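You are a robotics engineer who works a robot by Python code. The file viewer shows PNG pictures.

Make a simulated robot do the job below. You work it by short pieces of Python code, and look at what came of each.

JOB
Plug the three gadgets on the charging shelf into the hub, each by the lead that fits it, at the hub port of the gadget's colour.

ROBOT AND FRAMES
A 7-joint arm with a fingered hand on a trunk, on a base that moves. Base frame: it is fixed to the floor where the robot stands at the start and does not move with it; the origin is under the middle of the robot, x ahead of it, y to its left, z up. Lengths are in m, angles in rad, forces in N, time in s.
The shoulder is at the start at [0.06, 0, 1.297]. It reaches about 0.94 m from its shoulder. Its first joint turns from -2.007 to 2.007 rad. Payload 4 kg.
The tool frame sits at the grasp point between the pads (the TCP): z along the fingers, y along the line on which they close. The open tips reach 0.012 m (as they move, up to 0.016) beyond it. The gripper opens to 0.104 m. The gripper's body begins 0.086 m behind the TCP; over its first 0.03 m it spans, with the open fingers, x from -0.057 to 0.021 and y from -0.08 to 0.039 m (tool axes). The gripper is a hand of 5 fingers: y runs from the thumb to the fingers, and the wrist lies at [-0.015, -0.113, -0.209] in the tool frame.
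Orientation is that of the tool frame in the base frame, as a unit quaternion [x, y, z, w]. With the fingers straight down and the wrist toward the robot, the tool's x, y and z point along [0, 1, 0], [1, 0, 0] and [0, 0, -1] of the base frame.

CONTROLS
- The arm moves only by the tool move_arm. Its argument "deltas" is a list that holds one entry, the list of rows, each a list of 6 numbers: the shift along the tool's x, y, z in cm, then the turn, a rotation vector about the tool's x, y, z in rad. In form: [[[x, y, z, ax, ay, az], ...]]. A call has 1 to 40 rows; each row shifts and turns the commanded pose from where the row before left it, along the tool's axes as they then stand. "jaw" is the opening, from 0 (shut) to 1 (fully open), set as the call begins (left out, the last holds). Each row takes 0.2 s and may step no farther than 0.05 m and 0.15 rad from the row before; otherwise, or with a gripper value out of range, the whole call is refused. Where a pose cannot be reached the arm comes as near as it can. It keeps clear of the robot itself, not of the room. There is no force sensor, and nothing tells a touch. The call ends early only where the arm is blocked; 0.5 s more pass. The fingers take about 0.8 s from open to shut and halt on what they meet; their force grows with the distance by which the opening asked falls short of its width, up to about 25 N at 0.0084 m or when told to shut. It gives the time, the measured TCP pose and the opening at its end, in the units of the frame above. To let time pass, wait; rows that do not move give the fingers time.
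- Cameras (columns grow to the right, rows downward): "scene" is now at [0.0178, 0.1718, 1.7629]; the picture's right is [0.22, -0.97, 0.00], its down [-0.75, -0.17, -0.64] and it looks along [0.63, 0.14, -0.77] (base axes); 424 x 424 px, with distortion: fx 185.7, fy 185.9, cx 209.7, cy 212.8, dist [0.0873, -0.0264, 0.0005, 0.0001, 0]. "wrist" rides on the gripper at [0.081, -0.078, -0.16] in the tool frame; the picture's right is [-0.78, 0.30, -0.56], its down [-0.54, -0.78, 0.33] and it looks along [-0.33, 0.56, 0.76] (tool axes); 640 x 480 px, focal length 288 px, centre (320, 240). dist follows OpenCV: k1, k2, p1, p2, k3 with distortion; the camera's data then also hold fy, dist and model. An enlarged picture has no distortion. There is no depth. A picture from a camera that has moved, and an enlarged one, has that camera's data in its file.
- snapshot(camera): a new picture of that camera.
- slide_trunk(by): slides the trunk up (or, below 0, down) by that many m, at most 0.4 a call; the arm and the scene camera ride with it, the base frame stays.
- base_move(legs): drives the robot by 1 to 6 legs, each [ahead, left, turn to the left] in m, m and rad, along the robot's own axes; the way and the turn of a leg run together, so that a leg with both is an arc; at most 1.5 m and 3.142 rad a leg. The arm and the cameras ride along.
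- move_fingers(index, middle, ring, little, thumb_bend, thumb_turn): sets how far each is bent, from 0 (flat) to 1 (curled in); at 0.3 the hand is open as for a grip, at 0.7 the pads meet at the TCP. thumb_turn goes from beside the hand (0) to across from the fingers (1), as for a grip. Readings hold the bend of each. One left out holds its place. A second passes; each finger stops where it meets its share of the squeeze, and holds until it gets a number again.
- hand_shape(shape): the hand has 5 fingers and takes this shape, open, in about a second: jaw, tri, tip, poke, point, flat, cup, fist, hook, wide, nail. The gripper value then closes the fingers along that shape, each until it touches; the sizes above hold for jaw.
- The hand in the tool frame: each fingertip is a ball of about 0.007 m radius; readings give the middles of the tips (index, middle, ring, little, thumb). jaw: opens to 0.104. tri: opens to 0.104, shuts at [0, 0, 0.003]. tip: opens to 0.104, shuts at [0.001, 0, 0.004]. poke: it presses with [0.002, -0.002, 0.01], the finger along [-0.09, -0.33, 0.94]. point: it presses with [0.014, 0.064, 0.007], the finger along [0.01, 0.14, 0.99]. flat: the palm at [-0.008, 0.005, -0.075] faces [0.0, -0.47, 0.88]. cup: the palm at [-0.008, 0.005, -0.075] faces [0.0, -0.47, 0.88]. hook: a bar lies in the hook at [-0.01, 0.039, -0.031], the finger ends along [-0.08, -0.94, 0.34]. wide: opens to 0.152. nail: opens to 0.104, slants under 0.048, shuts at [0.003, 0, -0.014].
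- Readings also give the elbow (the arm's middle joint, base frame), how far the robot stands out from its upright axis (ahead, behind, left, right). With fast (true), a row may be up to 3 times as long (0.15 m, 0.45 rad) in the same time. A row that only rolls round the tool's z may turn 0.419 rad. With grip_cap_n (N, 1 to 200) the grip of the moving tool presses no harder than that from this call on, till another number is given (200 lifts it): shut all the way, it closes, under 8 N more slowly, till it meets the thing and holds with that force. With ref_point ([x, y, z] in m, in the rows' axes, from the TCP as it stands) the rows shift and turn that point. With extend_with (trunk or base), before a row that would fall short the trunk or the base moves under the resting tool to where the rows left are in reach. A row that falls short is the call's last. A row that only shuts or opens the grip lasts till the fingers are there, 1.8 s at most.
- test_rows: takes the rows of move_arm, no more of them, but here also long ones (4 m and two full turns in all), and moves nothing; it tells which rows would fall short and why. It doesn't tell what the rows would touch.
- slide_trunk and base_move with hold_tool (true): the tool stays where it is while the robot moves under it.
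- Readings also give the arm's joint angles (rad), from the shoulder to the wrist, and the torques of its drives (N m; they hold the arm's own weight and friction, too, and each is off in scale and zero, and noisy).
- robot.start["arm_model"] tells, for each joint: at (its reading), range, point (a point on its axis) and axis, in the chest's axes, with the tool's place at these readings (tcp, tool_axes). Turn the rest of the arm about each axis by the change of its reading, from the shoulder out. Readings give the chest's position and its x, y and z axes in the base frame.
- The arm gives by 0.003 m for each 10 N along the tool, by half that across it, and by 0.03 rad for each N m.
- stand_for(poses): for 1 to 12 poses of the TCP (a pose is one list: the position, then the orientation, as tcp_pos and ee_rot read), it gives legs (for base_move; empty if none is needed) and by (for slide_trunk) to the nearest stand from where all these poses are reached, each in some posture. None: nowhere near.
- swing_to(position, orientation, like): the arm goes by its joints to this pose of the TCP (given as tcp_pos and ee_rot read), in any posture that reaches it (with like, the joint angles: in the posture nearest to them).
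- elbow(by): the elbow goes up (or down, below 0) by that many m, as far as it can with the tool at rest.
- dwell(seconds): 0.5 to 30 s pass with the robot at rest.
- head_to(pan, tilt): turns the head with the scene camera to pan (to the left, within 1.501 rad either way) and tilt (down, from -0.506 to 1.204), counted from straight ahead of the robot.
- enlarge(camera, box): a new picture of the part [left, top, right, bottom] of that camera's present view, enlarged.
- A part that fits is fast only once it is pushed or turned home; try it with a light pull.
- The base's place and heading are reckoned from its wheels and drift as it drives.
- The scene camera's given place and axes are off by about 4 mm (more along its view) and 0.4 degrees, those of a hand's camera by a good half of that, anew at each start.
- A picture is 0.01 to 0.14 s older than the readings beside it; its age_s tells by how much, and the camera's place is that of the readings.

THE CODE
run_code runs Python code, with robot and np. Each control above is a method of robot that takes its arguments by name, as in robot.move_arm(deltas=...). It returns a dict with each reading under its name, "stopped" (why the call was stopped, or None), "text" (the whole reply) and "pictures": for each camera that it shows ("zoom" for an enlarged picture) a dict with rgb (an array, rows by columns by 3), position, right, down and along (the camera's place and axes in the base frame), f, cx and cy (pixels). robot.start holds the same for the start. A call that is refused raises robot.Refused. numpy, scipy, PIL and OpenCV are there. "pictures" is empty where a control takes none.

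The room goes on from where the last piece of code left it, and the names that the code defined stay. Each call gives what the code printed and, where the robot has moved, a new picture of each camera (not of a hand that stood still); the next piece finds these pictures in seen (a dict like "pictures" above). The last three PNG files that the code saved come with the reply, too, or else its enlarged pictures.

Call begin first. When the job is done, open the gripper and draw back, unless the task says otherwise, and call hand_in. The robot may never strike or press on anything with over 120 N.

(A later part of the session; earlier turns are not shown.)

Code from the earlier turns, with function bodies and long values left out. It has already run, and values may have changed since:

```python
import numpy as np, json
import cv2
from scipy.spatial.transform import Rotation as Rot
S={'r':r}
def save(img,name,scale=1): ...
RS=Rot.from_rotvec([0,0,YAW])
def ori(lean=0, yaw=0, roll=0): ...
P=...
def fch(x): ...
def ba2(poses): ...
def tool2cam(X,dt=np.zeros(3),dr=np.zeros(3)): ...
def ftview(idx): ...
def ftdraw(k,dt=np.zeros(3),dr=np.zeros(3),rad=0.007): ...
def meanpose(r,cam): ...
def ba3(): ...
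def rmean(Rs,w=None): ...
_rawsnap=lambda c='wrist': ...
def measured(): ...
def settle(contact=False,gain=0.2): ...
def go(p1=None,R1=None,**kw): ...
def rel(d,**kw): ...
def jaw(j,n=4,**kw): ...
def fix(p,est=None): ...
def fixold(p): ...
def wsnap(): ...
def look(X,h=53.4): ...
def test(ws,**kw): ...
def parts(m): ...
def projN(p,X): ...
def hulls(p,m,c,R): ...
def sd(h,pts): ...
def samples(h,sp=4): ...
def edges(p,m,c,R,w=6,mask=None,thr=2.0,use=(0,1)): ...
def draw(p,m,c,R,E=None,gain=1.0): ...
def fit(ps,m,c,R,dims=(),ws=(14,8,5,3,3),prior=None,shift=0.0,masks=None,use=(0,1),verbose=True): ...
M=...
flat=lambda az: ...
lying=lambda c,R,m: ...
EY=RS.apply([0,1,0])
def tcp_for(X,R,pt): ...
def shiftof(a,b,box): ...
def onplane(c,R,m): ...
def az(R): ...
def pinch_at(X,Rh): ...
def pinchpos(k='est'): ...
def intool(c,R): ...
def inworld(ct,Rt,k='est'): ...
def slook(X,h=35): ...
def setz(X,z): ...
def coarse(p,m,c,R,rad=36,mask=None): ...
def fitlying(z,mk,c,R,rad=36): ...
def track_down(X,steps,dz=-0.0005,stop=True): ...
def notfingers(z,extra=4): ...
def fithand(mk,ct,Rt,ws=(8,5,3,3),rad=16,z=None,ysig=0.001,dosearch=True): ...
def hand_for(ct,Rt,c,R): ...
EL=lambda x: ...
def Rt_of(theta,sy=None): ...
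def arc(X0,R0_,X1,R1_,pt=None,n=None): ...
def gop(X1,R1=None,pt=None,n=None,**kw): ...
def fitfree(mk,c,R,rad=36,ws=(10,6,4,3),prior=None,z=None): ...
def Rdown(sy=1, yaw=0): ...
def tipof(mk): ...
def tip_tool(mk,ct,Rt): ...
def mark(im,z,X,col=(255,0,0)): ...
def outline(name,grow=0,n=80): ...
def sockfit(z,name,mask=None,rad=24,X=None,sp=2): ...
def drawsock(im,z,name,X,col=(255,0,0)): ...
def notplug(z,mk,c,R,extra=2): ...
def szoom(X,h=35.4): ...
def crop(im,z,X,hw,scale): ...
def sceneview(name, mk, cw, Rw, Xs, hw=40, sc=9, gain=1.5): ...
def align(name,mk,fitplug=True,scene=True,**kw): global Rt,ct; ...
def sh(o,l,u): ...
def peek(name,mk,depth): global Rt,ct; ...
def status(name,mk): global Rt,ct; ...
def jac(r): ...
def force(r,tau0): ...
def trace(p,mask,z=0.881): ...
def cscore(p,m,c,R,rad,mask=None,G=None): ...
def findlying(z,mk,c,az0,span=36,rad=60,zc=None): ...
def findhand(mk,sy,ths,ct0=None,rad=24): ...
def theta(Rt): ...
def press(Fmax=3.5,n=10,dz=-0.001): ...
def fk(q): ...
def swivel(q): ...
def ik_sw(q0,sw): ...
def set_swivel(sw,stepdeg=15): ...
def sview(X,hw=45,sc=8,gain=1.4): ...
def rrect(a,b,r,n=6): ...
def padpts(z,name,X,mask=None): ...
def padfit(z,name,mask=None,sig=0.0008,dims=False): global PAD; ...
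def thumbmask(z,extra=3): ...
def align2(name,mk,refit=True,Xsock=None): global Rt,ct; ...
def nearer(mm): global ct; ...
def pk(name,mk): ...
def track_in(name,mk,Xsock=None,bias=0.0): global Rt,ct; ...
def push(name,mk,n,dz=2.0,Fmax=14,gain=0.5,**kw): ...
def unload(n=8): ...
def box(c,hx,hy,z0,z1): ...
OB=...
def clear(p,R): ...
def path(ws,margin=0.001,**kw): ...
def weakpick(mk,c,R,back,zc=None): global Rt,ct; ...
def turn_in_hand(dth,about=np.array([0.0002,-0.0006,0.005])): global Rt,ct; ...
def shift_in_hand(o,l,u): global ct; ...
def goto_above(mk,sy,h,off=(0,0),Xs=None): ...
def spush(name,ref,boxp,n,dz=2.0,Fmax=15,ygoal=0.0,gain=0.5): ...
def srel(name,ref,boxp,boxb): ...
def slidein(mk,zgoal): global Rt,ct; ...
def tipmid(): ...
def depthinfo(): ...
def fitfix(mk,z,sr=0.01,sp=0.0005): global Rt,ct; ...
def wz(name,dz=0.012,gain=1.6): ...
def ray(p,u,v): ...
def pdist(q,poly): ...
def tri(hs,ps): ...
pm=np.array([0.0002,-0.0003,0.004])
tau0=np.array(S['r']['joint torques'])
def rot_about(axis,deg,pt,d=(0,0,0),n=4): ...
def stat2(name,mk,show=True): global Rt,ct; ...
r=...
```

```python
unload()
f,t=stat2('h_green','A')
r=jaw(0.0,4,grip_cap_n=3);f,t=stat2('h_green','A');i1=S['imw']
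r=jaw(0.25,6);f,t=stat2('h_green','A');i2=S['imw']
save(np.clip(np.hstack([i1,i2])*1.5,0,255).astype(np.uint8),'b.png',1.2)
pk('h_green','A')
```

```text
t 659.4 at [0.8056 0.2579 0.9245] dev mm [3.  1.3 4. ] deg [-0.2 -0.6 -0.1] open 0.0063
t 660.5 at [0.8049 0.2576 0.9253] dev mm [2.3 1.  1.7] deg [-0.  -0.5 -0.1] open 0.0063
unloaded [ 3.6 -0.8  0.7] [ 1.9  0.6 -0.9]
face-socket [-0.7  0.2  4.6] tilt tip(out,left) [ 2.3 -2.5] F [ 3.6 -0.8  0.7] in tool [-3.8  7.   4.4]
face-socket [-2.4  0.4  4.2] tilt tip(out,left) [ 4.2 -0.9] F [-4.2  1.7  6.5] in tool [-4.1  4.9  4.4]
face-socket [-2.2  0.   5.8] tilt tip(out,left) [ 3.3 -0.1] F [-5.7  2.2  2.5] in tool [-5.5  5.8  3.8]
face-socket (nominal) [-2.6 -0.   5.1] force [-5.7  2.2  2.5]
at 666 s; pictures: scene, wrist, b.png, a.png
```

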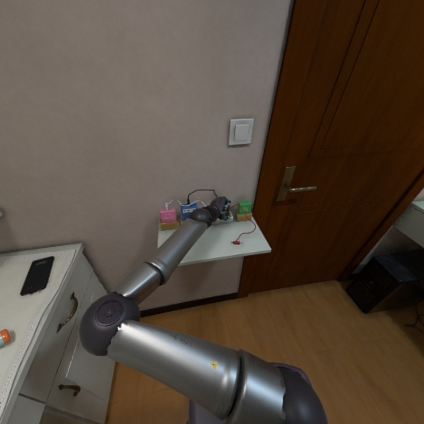

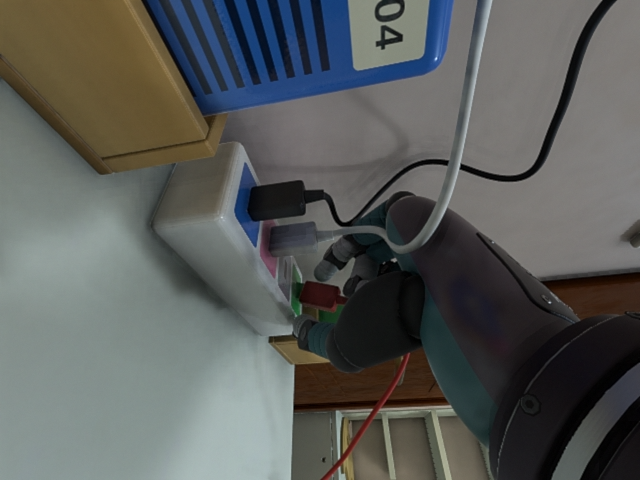

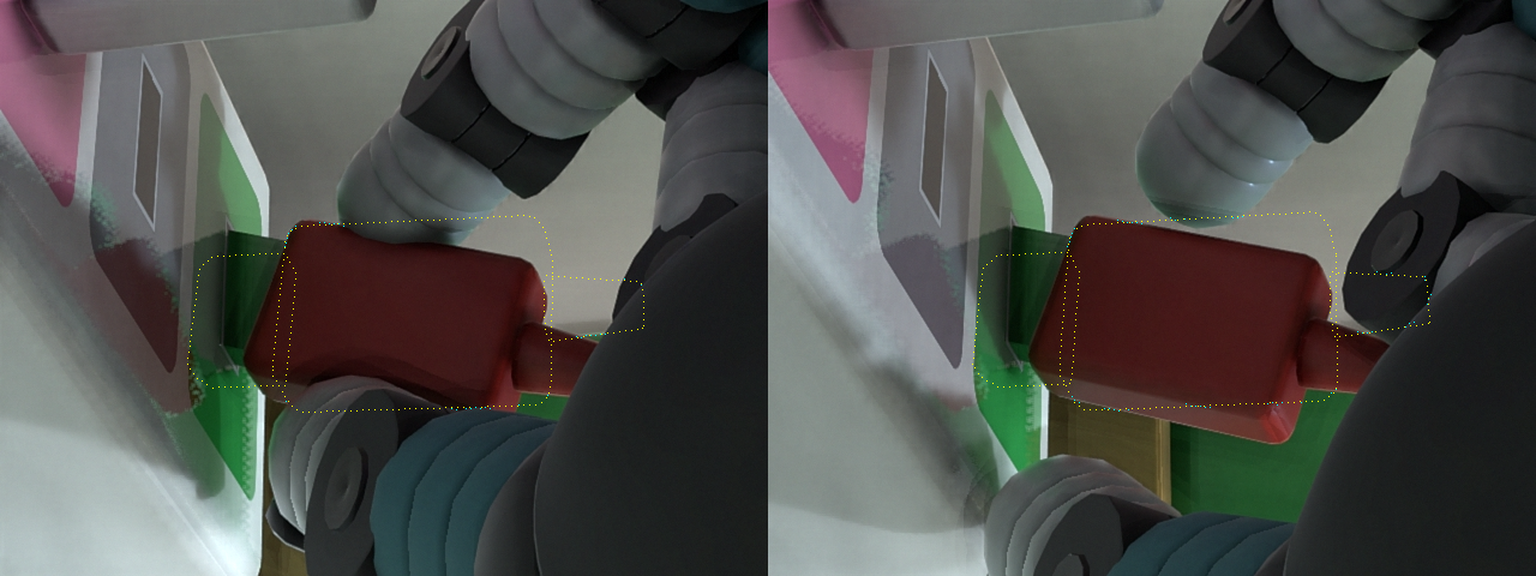

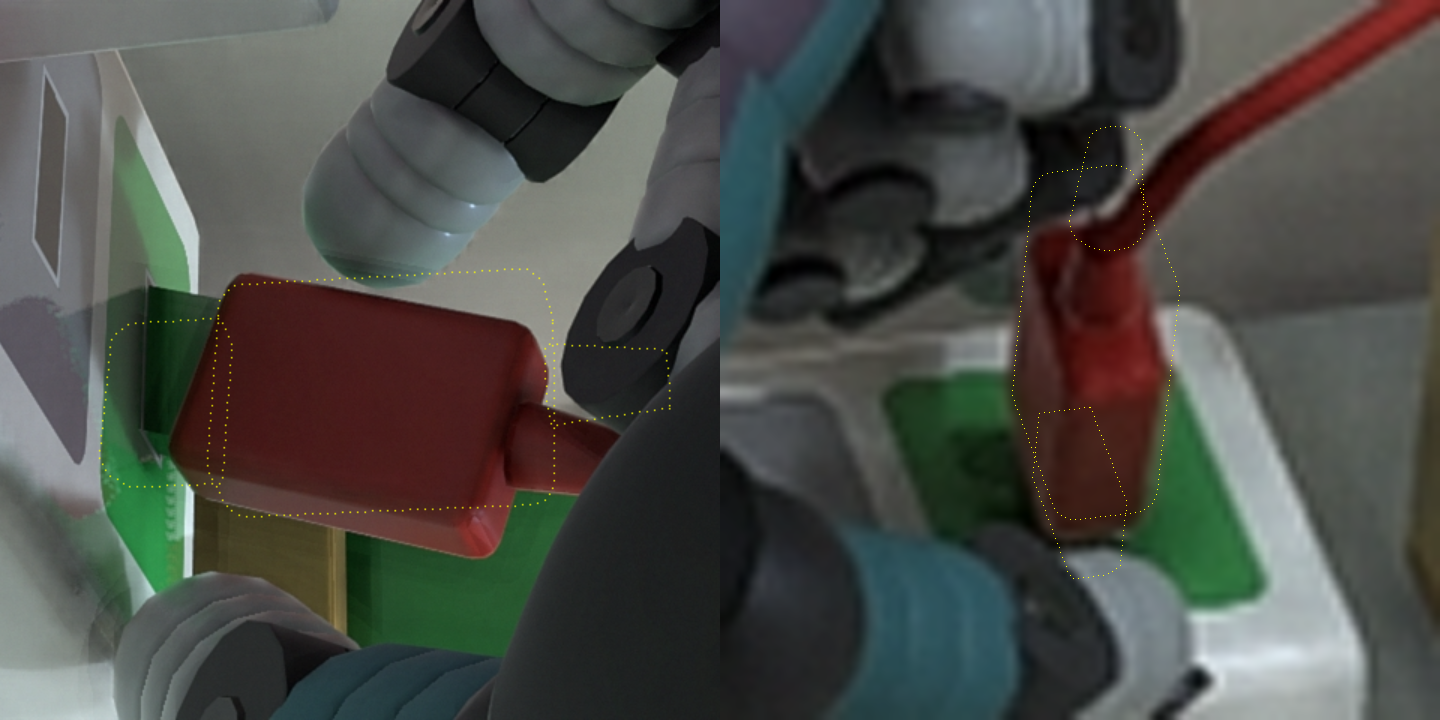

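```python
z=look(P['h_green']+[0,0,0.016]);mf=notfingers(z)
R=Rot.from_rotvec(np.radians(-19)*EY)*Rdown(1);c=P['h_green']-R.apply([0.013+0.0037,0,0])
def pr(c,R,m):
    a=R.apply([1,0,0]);f=c+a*0.013;t=f+a*(P['h_green'][2]-f[2])/a[2]
    return np.r_[(t-P['h_green'])[1]/0.0004,(R.apply([0,1,0])@EY)/0.03,(a@EY)/0.06]
cc=coarse(z,M['A'],c,R,25,mf)
m,c,R,ims=fit([z],M['A'],cc,R,prior=pr,ws=(14,8,5,3,3),masks=[mf],use=(0,2))
ct,Rt=intool(c,R);depthinfo();print(theta(Rt),np.degrees(RS.inv().apply(R.apply([1,0,0]))[:2]),RS.inv().apply(c+R.apply([0.013,0,0])-P['h_green'])*1000)
print(r['fingertips'])
pk('h_green','A');save(np.clip(ims[0]*1.5,0,255).astype(np.uint8),'b.png',1.5)
```

```text
fit c [0.8079 0.2513 0.9286] axis [ 0.3361 -0.0347 -0.9412] wdir [-0.9407 -0.0616 -0.3337] {} rms 0.25 n 169
  pinch in plug (along, across, up) mm [1.9 3.5 4.2] ball z 46.5 plug z 49.6
41.17307275514624 [19.1063 -3.128 ] [-0.4185  0.0681  4.6937]
[[0.0004, 0.021, 0.0028], [-0.0085, -0.0036, -0.0477], [-0.0253, -0.0065, -0.0552], [-0.0366, -0.0079, -0.0606], [-0.0002, -0.0212, 0.0031]]
face-socket (nominal) [-0.8  0.   4.1] force [-5.7  2.2  2.5]
at 666 s; pictures: a.png, b.png
```

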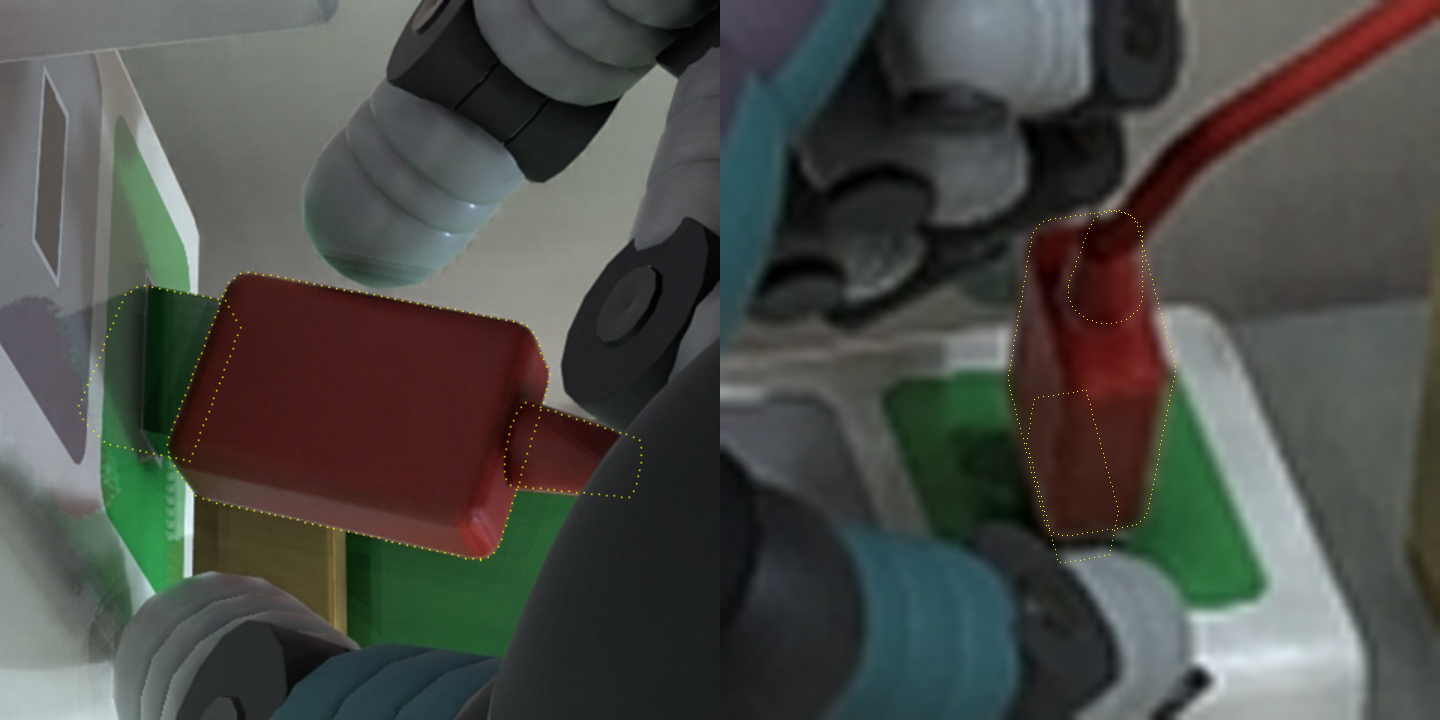

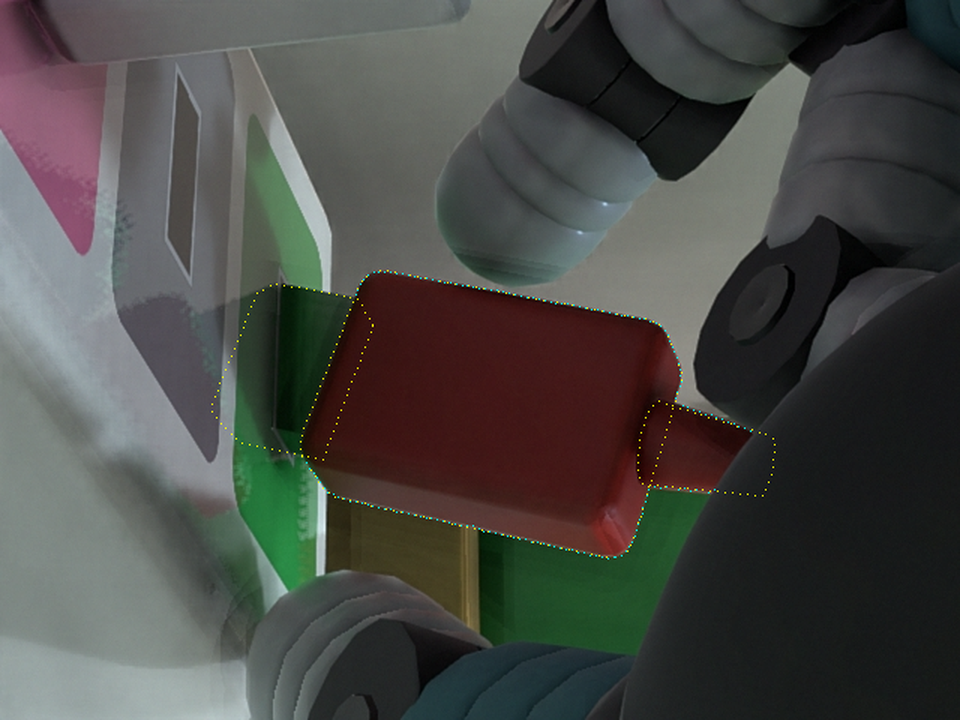

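```python
Rh2=R*Rt_of(43).inv()*(S['est'][1].inv()*S['cmd'][1]);corr=S['cmd'][0]-S['est'][0];print(corr*1000)
cA,RA=c.copy(),R
r=gop(cA+RA.apply([-0.004,0.0005,0.001]),Rh2,pt=pm,n=3,extra=1,contact=True)
r=gop(cA+RA.apply([-0.0215,0,0]),Rh2,pt=pm,n=5,extra=2,contact=True)
def refitw(mk='A',name='h_green'):
    global ct,Rt,cA,RA
    z=look(cA+RA.apply([-0.004,0,0]));mf=notfingers(z);X0=P[name]
    def pr(c,R,m):
        a=R.apply([1,0,0]);f=c+a*0.013;t=f+a*(X0[2]-f[2])/a[2]
        return np.r_[(t-X0)[1]/0.0004,(R.apply([0,1,0])@EY)/0.03,(a@EY)/0.06]
    cc=coarse(z,M[mk],cA,RA,25,mf)
    m,cA,RA,ims=fit([z],M[mk],cc,RA,prior=pr,ws=(14,8,5,3,3),masks=[mf],use=(0,2),verbose=False)
    ct,Rt=intool(cA,RA);q=Rt.inv().apply(tipmid()-ct)*1000
    f=RS.inv().apply(cA+RA.apply([0.013,0,0])-X0)*1000;t=np.degrees(RS.inv().apply(RA.apply([1,0,0]))[:2])
    print('pinch in plug',q.round(1),'face',f.round(1),'tilt',t.round(1),'F',force(S['r'],tau0).round(1),'dev',(S['dev']*1000).round(1));S['imw']=np.clip(ims[0]*1.4,0,255).astype(np.uint8)
    return q,f,t
def both(name='h_green',mk='A',dz=0.02):
    zz=sview(P[name]+[0,0,dz],45,8);save(np.hstack([cv2.resize(S['imw'],(960,720)),draw(zz,M[mk],cA,RA)]),'a.png')
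refitw();both()
```

```text
[-1.8974 -0.5608  0.8945]
t 666.7 at [0.8054 0.2564 0.9347] dev mm [ 0.2  1.2 -0.3] deg [ 0.2  0.  -0.3] open 0.0282
t 668.1 at [0.8007 0.2553 0.9502] dev mm [ 0.9  0.5 -1.5] deg [ 0.2 -0.1 -0.3] open 0.0282
pinch in plug [-21.   -1.5   1.4] face [-1.3  0.   4. ] tilt [18.9 -2.7] F [-5.5  1.8  2.1] dev [ 0.9  0.5 -1.5]
at 668 s; pictures: scene, wrist, a.png
```

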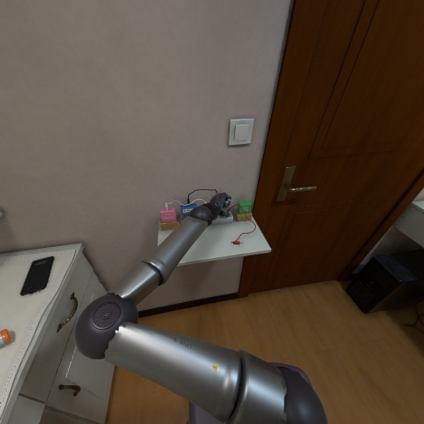

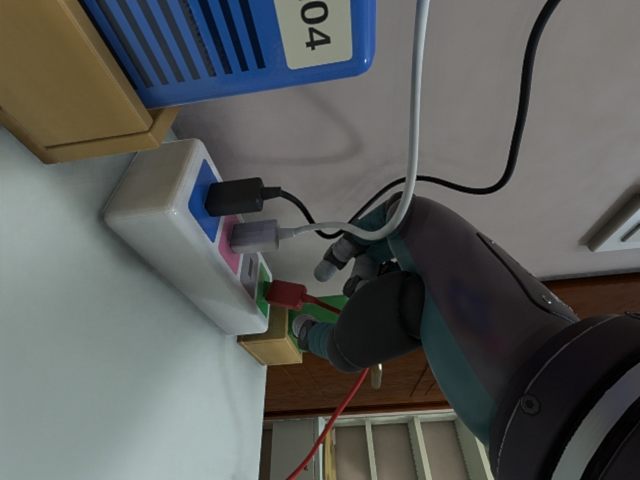

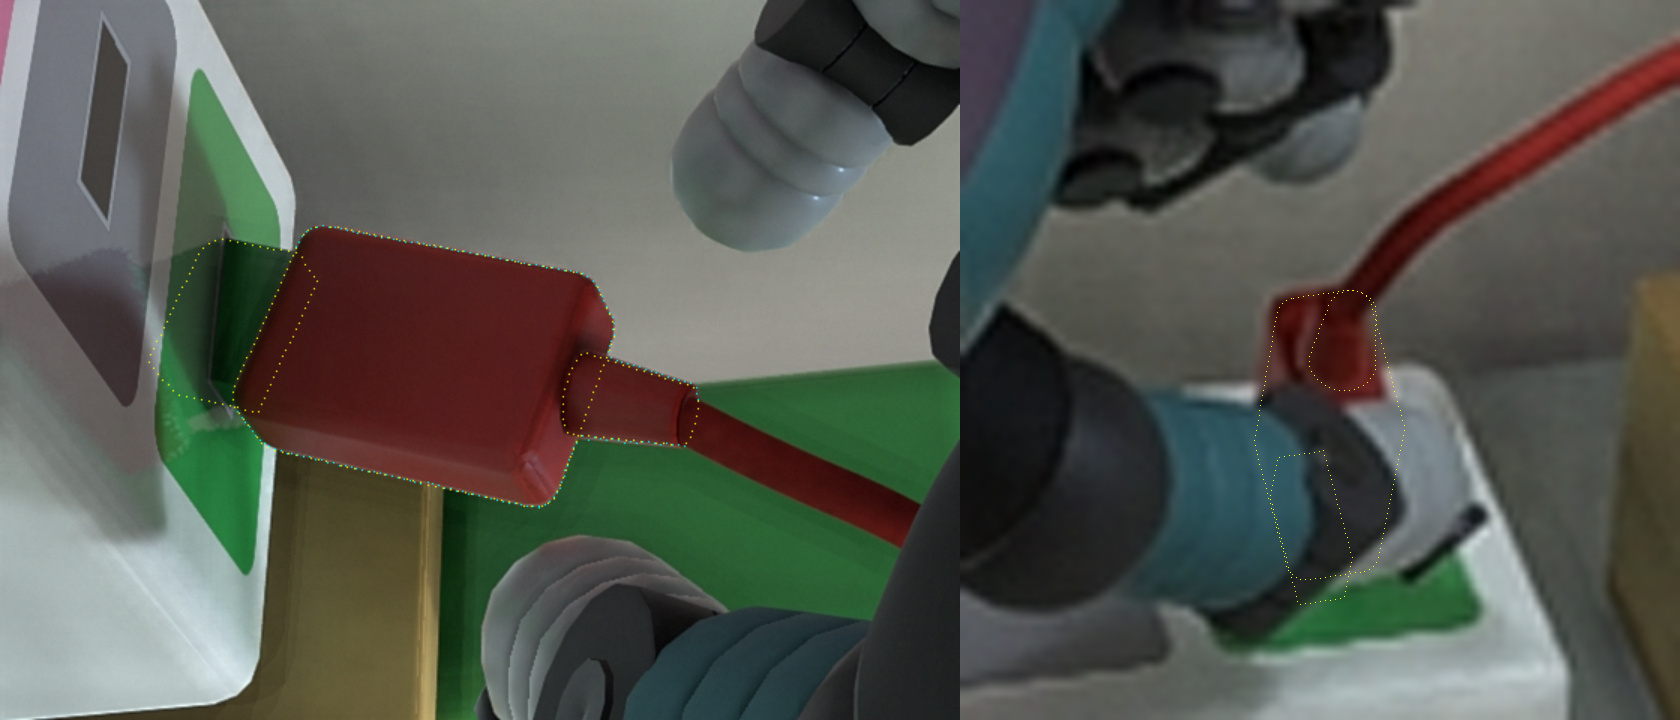

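```python
r=rel(RA.apply([-0.0003,0.0012,-0.001]),step=0.001,extra=1,contact=True)
r=jaw(0.0,7,grip_cap_n=5);print(r['fingertips'][0],r['fingertips'][4])
refitw();both()
```

```text
t 668.8 at [0.7992 0.2549 0.9508] dev mm [ 0.6  1.2 -0.8] deg [ 0.1 -0.1 -0.3] open 0.0282
[0.0009, 0.0089, 0.0041] [-0.0002, -0.0066, 0.0033]
pinch in plug [-21.2   0.4   1.1] face [-1.1  0.1  4.2] tilt [16.1 -2.1] F [-5.8  1.7  2.5] dev [ 0.6  1.2 -0.8]
at 672 s; pictures: scene, wrist, a.png
```

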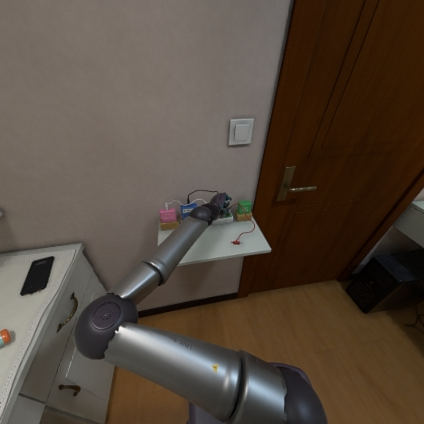

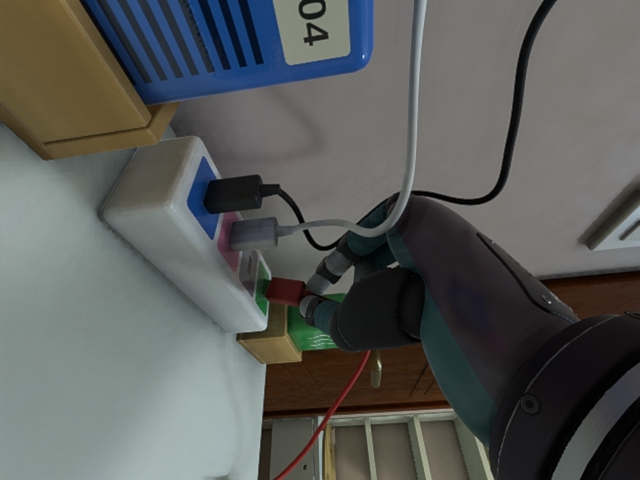

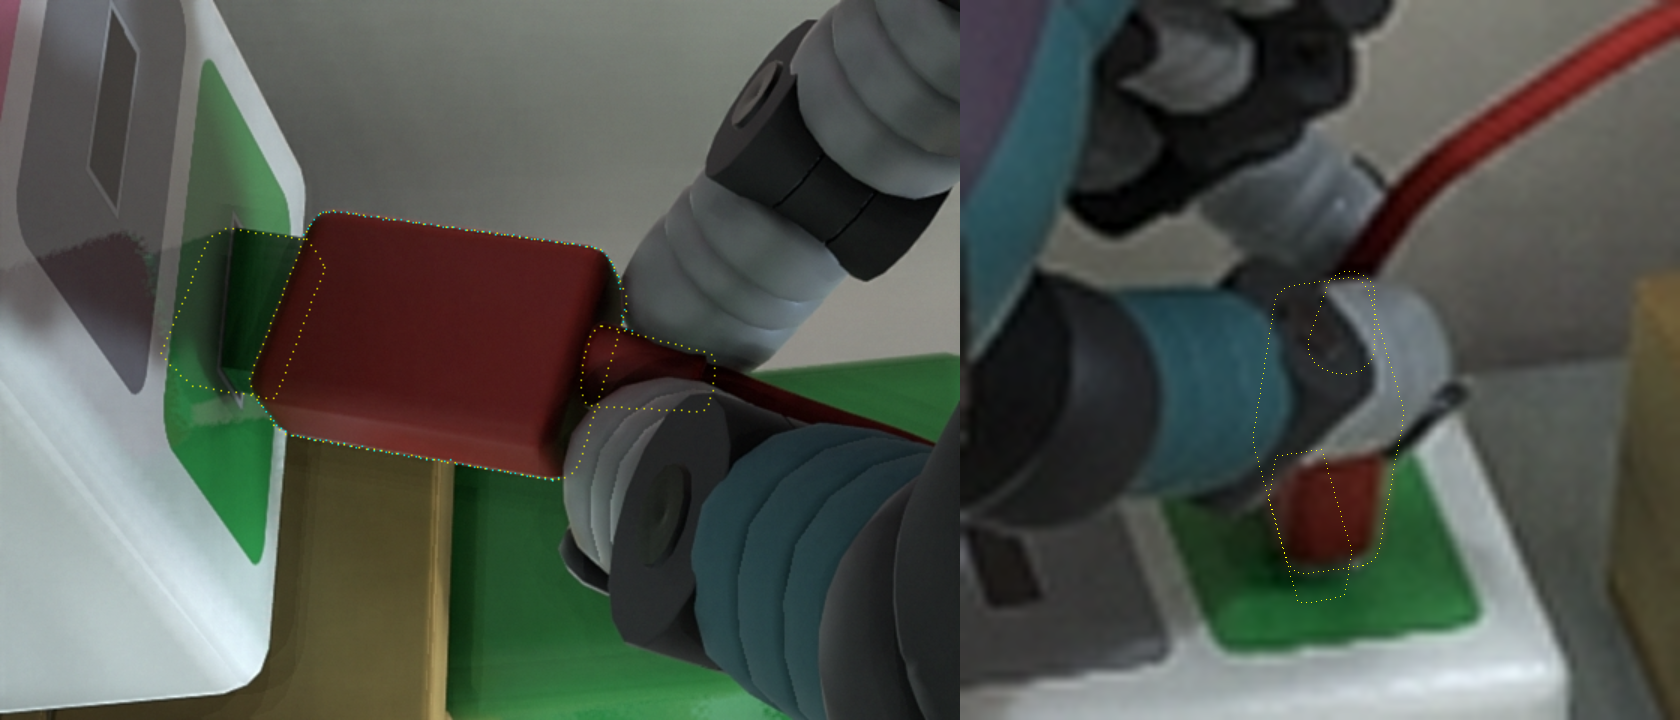

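```python
r=rel(RA.apply([0.0015,0,0]),step=0.001,extra=1,contact=True)
refitw()
def swing_plug(frac,extra_dz=0,n=5):
    a=RA.apply([1,0,0]);v=np.cross(a,[0,0,-1.]);ang=np.arcsin(np.linalg.norm(v));Q=Rot.from_rotvec(v/np.linalg.norm(v)*ang*frac)
    cp,cR=S['cmd'];ep,eR=S['est'];Xm=cA+a*(P['h_green'][2]-cA[2])/a[2];ptm=eR.inv().apply(Xm-ep)
    return gop(cp+cR.apply(ptm)+[0,0,extra_dz/1000],Q*cR,pt=ptm,n=n,extra=1,contact=True)
r=swing_plug(0.5,-0.3);cA,RA=inworld(ct,Rt);refitw()
r=swing_plug(1.0,-0.3);cA,RA=inworld(ct,Rt);refitw();both()
```

```text
t 672.3 at [0.7985 0.254  0.9513] dev mm [-0.5  0.3  1.1] deg [ 0.1 -0.1 -0.3] open 0.002
pinch in plug [-20.5   0.4   0.9] face [-2.1 -0.1  5.3] tilt [16.2 -1.4] F [-6.4  1.9  4.9] dev [-0.5  0.3  1.1]
t 673.8 at [0.8055 0.2538 0.952 ] dev mm [0.6 0.3 0.6] deg [-0.2 -0.1 -0.3] open 0.002
pinch in plug [-20.2   0.9   1.1] face [-0.4 -0.3  5.1] tilt [ 7.9 -0.2] F [-4.1  1.4  5.5] dev [0.6 0.3 0.6]
t 675.2 at [0.8107 0.2542 0.9529] dev mm [0.3 0.5 1.1] deg [-0.1 -0.1 -0.4] open 0.0027
pinch in plug [-20.2   0.8   1.2] face [ 0.2 -0.2  5.4] tilt [ 0.5 -0.2] F [-1.1  0.2  4. ] dev [0.3 0.5 1.1]
at 675 s; pictures: scene, wrist, a.png
```

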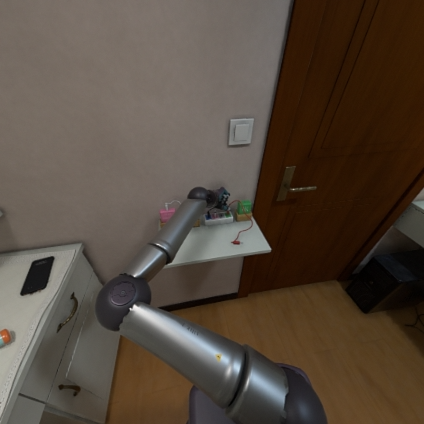

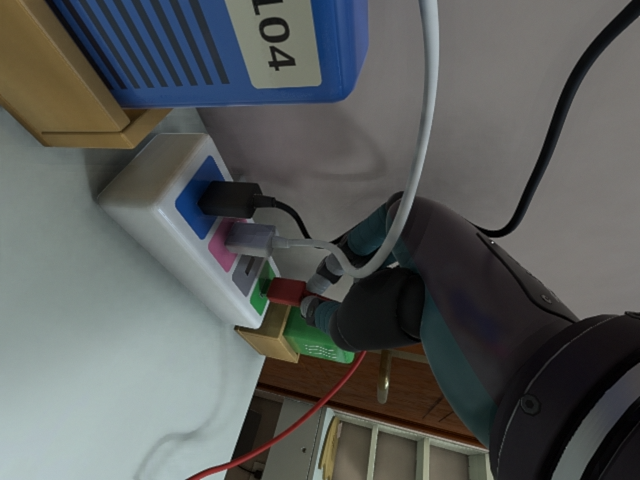

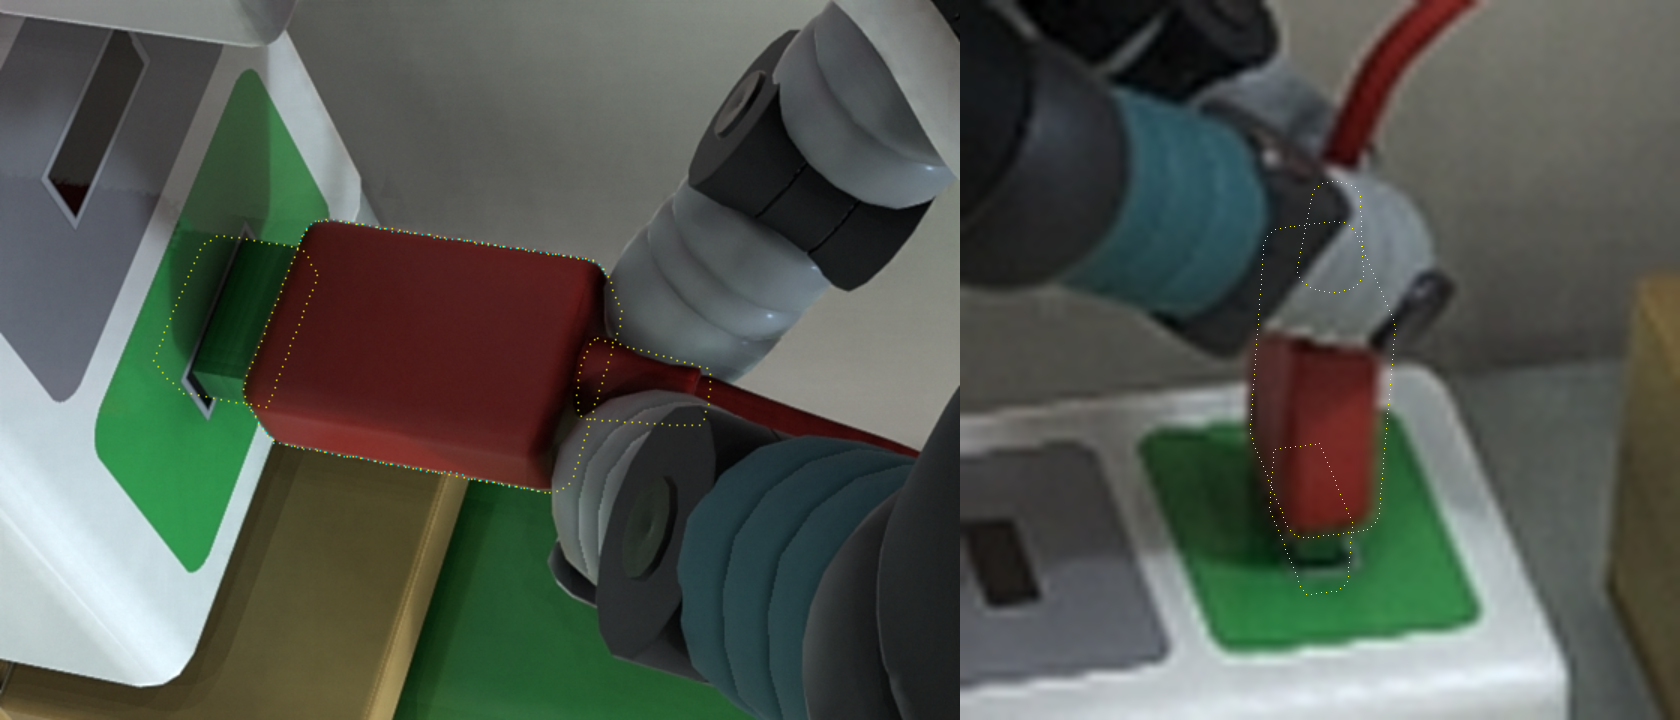

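```python
r=jaw(0.0,4,grip_cap_n=12);q,f,t=refitw()
for k in range(5):
    r=rel(sh(float(np.clip(t[0]*0.3,-1,1)),float(np.clip(t[1]*0.3,-0.7,0.7)),-2),step=0.001,extra=1,contact=True,quiet=True)
    q,f,t=refitw()
    if force(r,tau0)[2]>17 or abs(t).max()>7 or f[2]<1.5: break
both()
```

```text
pinch in plug [-20.6   0.5   1.1] face [ 0.1 -0.2  5.2] tilt [-0.3 -0.2] F [-2.1  0.7  4.5] dev [0.3 0.5 1.1]
pinch in plug [-20.3   0.4   1.9] face [ 0.2 -0.2  4.6] tilt [-0.8  0.2] F [-2.6  1.   8.6] dev [0.5 0.7 2.1]
t 677.9 at [0.8112 0.255  0.951 ] dev mm [1.  1.4 3.3] deg [-0.1 -0.2 -0.3] open 0.0007
pinch in plug [-20.1   0.8   1.7] face [ 0.1 -0.1  4.5] tilt [-1.8 -0.1] F [-1.6  0.8 10. ] dev [1.  1.4 3.3]
t 678.9 at [0.8113 0.2554 0.9498] dev mm [1.6 1.8 4.1] deg [-0.1 -0.3 -0.3] open 0.0008
pinch in plug [-20.2   0.9   1.8] face [0.9 0.  3.5] tilt [-0.7 -0.8] F [-2.5  1.5 13. ] dev [1.6 1.8 4.1]
t 679.7 at [0.8101 0.2548 0.9505] dev mm [0.6 1.4 6.7] deg [-0.1 -0.4 -0.3] open 0.0008
pinch in plug [-19.7   1.    1.9] face [-0.2 -0.1  4.6] tilt [-0.6  0.1] F [-0.6  1.  13. ] dev [0.6 1.4 6.7]
t 680.7 at [0.8101 0.2546 0.9459] dev mm [0.8 1.2 4.1] deg [-0.2 -0.3 -0.3] open 0.0008
pinch in plug [-19.6   0.9   1.8] face [-0.2 -0.1  0.1] tilt [-0.5  0.4] F [-1.9  1.1 12. ] dev [0.8 1.2 4.1]
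at 681 s; pictures: scene, wrist, a.png
```

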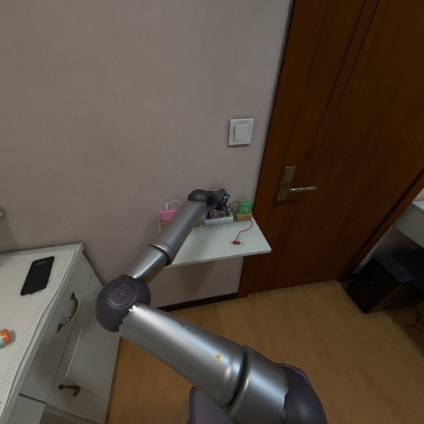

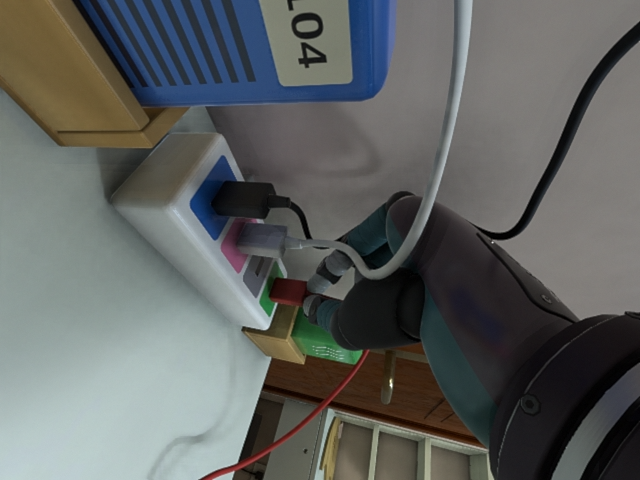

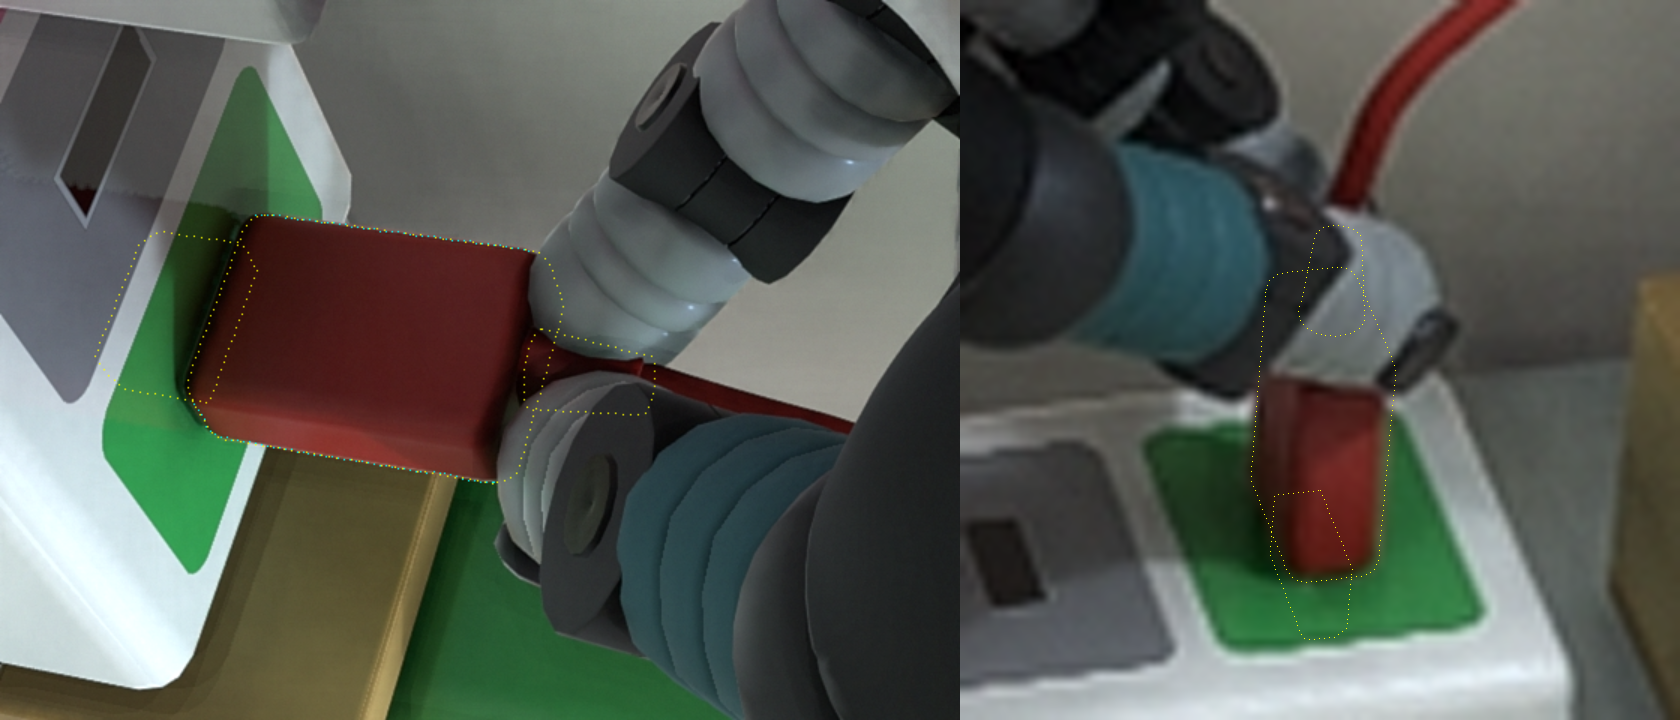

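```python
for k in range(3):
    r=rel(sh(0,0.2,-1.3),step=0.001,extra=1,contact=True,quiet=True);q,f,t=refitw()
    if force(r,tau0)[2]>16.5: break
def gapz(): 
    z=look(P['h_green']+[0,0,0.005],28);return np.clip(z['rgb']*1.5,0,255).astype(np.uint8)
i0=gapz();unload();refitw();i1=gapz()
r=rel(sh(0,0,1.8),step=0.001,extra=1,contact=True);refitw();i2=gapz()
save(np.hstack([i0,i1,i2]),'a.png',1.0)
```

```text
t 681.4 at [0.8107 0.2548 0.9456] dev mm [1.4 1.2 5.1] deg [-0.1 -0.5 -0.3] open 0.0008
pinch in plug [-19.7   0.8   1.8] face [ 0.2 -0.2 -0.3] tilt [-0.6 -0. ] F [-3.1  0.9 14. ] dev [1.4 1.2 5.1]
t 682.1 at [0.8101 0.2547 0.9449] dev mm [0.9 0.9 5.8] deg [-0.2 -0.5 -0.3] open 0.0008
pinch in plug [-20.2  -0.   -0.3] face [-0.2 -0.4 -0.9] tilt [ 0.7 -3.1] F [-1.   0.6 15.2] dev [0.9 0.9 5.8]
t 682.8 at [0.8102 0.2549 0.9446] dev mm [1.  0.9 6.8] deg [-0.2 -0.6 -0.3] open 0.0008
pinch in plug [-19.3   0.9   1.6] face [-0.5 -0.2 -0.4] tilt [-1.4  0.3] F [-2.5  1.  17.7] dev [1.  0.9 6.8]
t 683.9 at [0.8103 0.2549 0.945 ] dev mm [1.1 0.9 4.2] deg [-0.2 -0.4 -0.4] open 0.0008
unloaded [ 0.4  0.1 -0.1] [ 0.6  0.2 -2.3]
pinch in plug [-20.7   0.6   1.4] face [-0.7 -0.3 -0.9] tilt [-0.1 -0.9] F [ 0.4  0.1 -0.1] dev [ 0.6  0.2 -2.3]
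t 687.9 at [0.8095 0.2541 0.9473] dev mm [ 0.2  0.1 -2.8] deg [ 0.2  0.1 -0.3] open 0.0008
pinch in plug [-20.4   0.7   1.2] face [-0.6 -0.3 -0.3] tilt [ 0.4 -0.3] F [ 1.8 -0.7 -3.8] dev [ 0.2  0.1 -2.8]
at 688 s; pictures: scene, wrist, a.png
```

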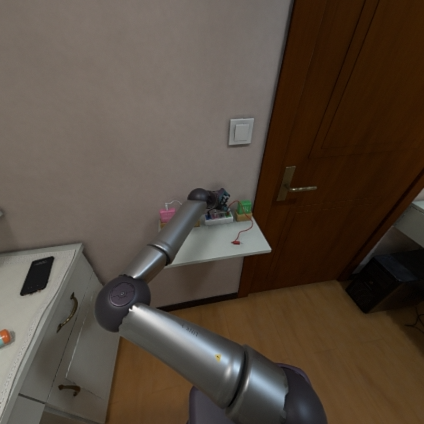

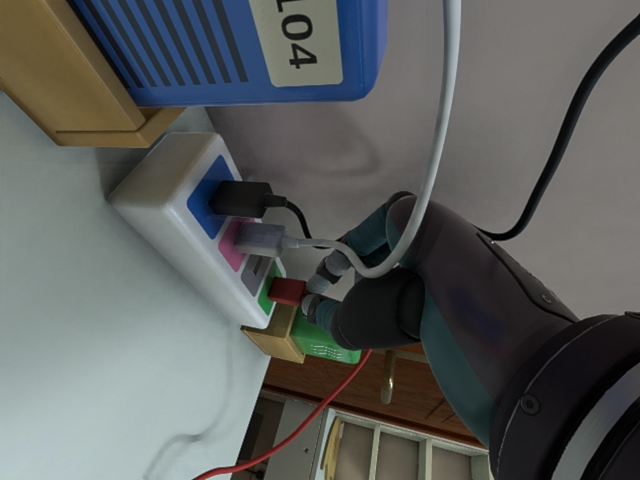

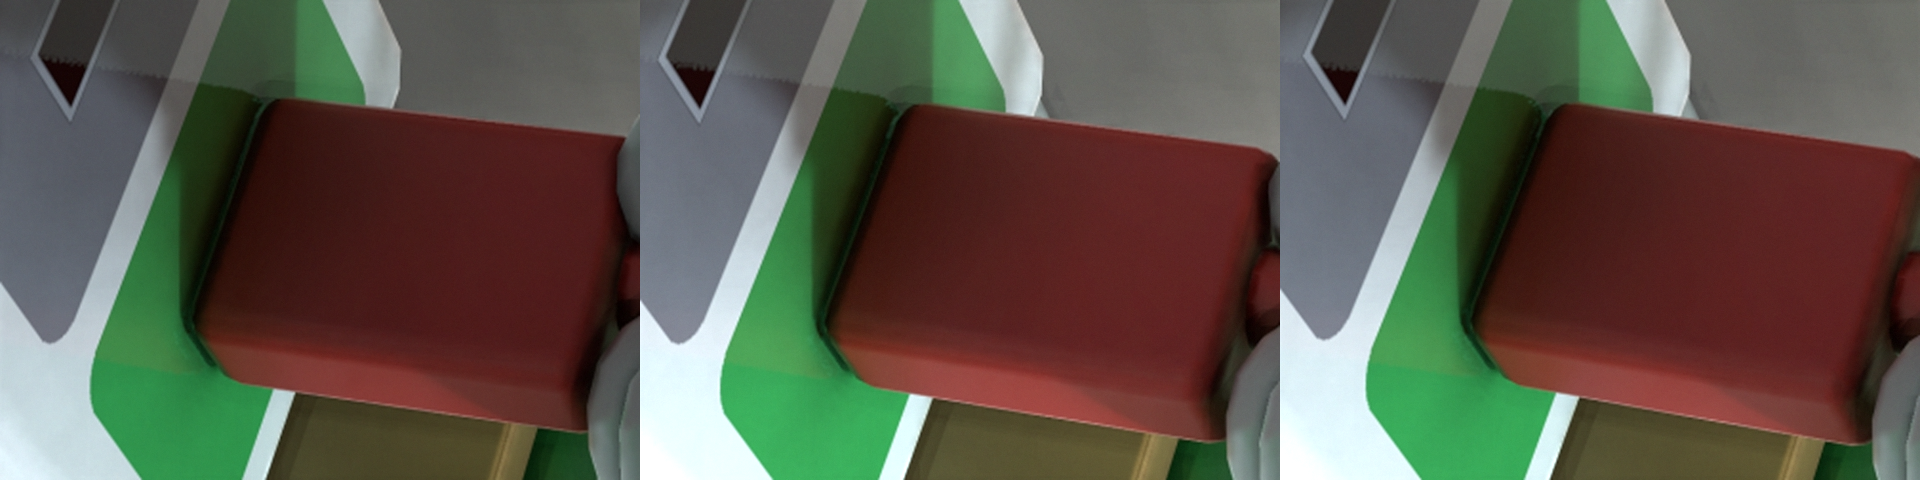

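```python
r=rel(sh(0,0,-6),step=0.001,extra=1,contact=True);refitw()
r=rel(sh(0,0,3),step=0.001,extra=1,contact=True)
r=jaw(0.2,6)
zt=S['cmd'][1].apply([0,0,1])
r=rel(-zt*0.026+[0,0,0.004],step=0.005,extra=1)
w1=wsnap()['rgb']
r=rel(sh(-35,0,0),step=0.006,extra=1);w2=wsnap()['rgb']
save(np.hstack([w1,w2]),'a.png',1.3)
OB['rA']=(RS.inv().apply(P['h_green']+[0,0,0.0175]),np.array([0.0085,0.0045,0.0175]))
```

```text
t 689.6 at [0.8104 0.2546 0.9461] dev mm [1.2 0.6 2. ] deg [-0.1 -0.3 -0.3] open 0.0008
pinch in plug [-19.8   0.9   2.2] face [ 0.5 -0.2 -0.1] tilt [0.1 0.7] F [-1.8  0.8  8.8] dev [1.2 0.6 2. ]
t 690.7 at [0.8103 0.2546 0.9464] dev mm [ 1.   0.6 -0.6] deg [-0.  -0.3 -0.3] open 0.0008
t 694.4 at [0.8065 0.2732 0.9672] dev mm [-0.5  0.9 -2.1] deg [ 0.1  0.  -0.3] open 0.0214
t 696.1 at [0.7722 0.2706 0.9694] dev mm [0.2 0.1 0.5] deg [ 0.1 -0.  -0.2] open 0.0214
at 696 s; pictures: scene, wrist, a.png
```

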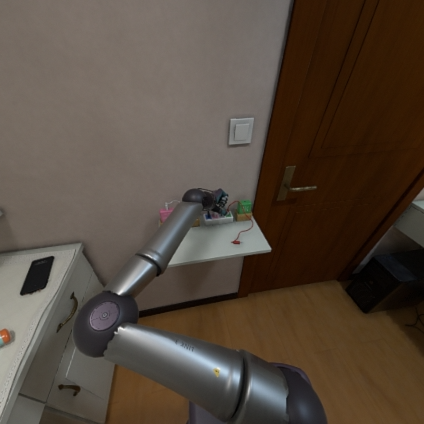

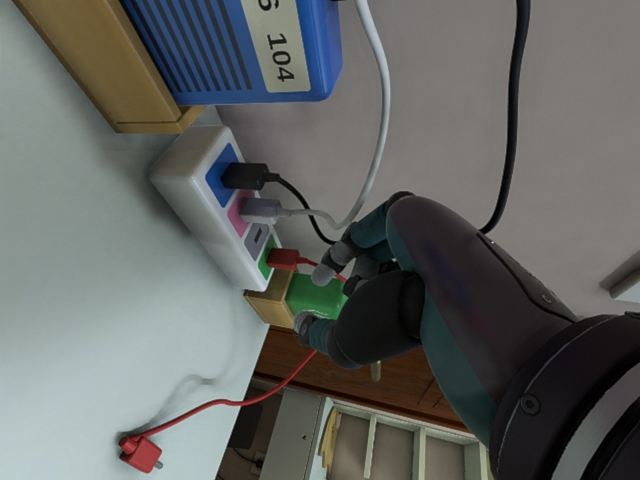

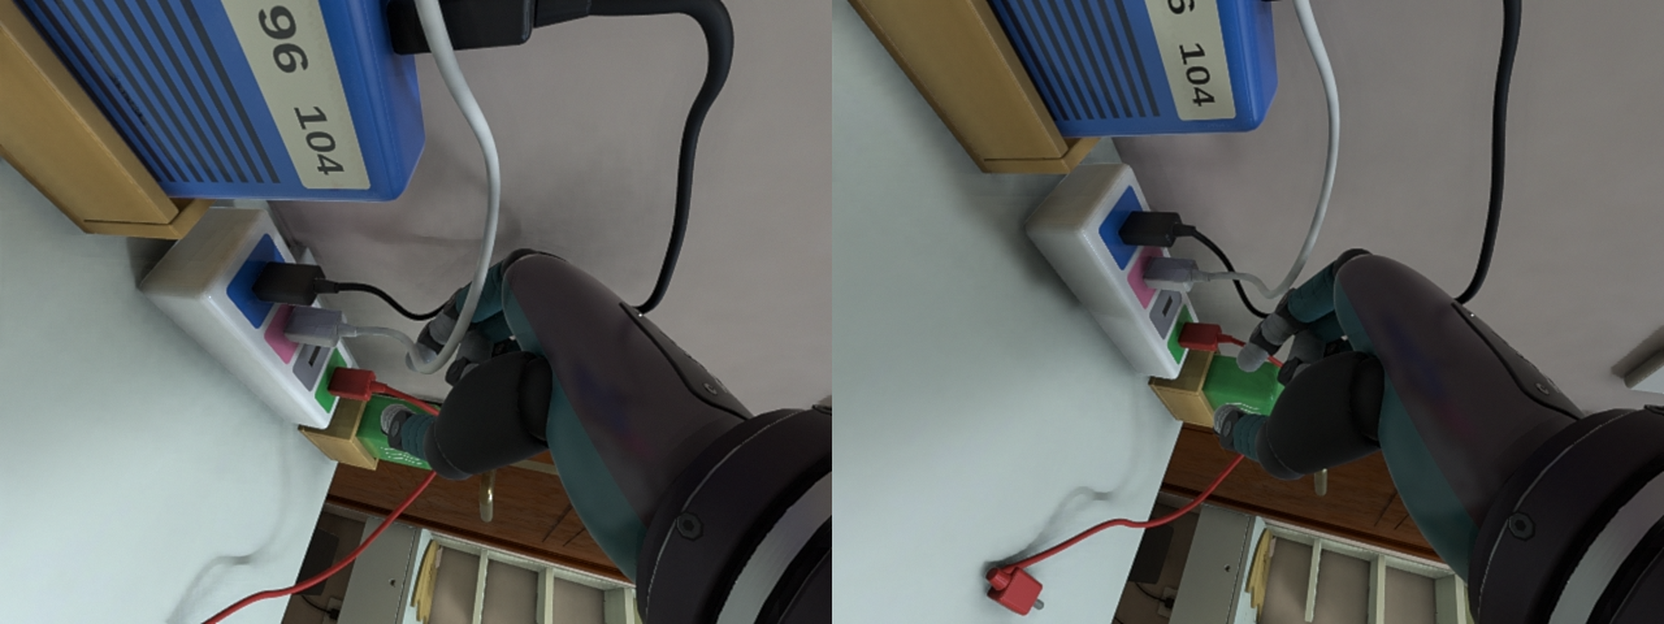

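```python
r=rel(sh(-70,30,15),step=0.012,extra=1)
v1=wsnap()
r=gop(np.array([0.68,0.36,0.97]),ori(-20,0),pt=pm,n=8,extra=1)
v2=wsnap()
zhead=slook(np.array([0.73,0.22,0.92]),40);save(np.clip(zhead['rgb']*1.3,0,255).astype(np.uint8),'b.png',2)
save(np.hstack([v1['rgb'],v2['rgb']]),'a.png',1.3);print(r['joint angles'])
```

```text
t 698.2 at [0.6999 0.2972 0.9838] dev mm [-0.4  0.9 -0.2] deg [ 0.1 -0.  -0.2] open 0.0214
t 700.5 at [0.6799 0.3627 0.9728] dev mm [-0.3  1.5 -1.1] deg [-0.  -0.1 -0. ] open 0.0214
[-1.422, 1.014, -1.775, 1.796, -2.086, -0.899, 2.491]
at 701 s; pictures: scene, wrist, b.png, a.png
```

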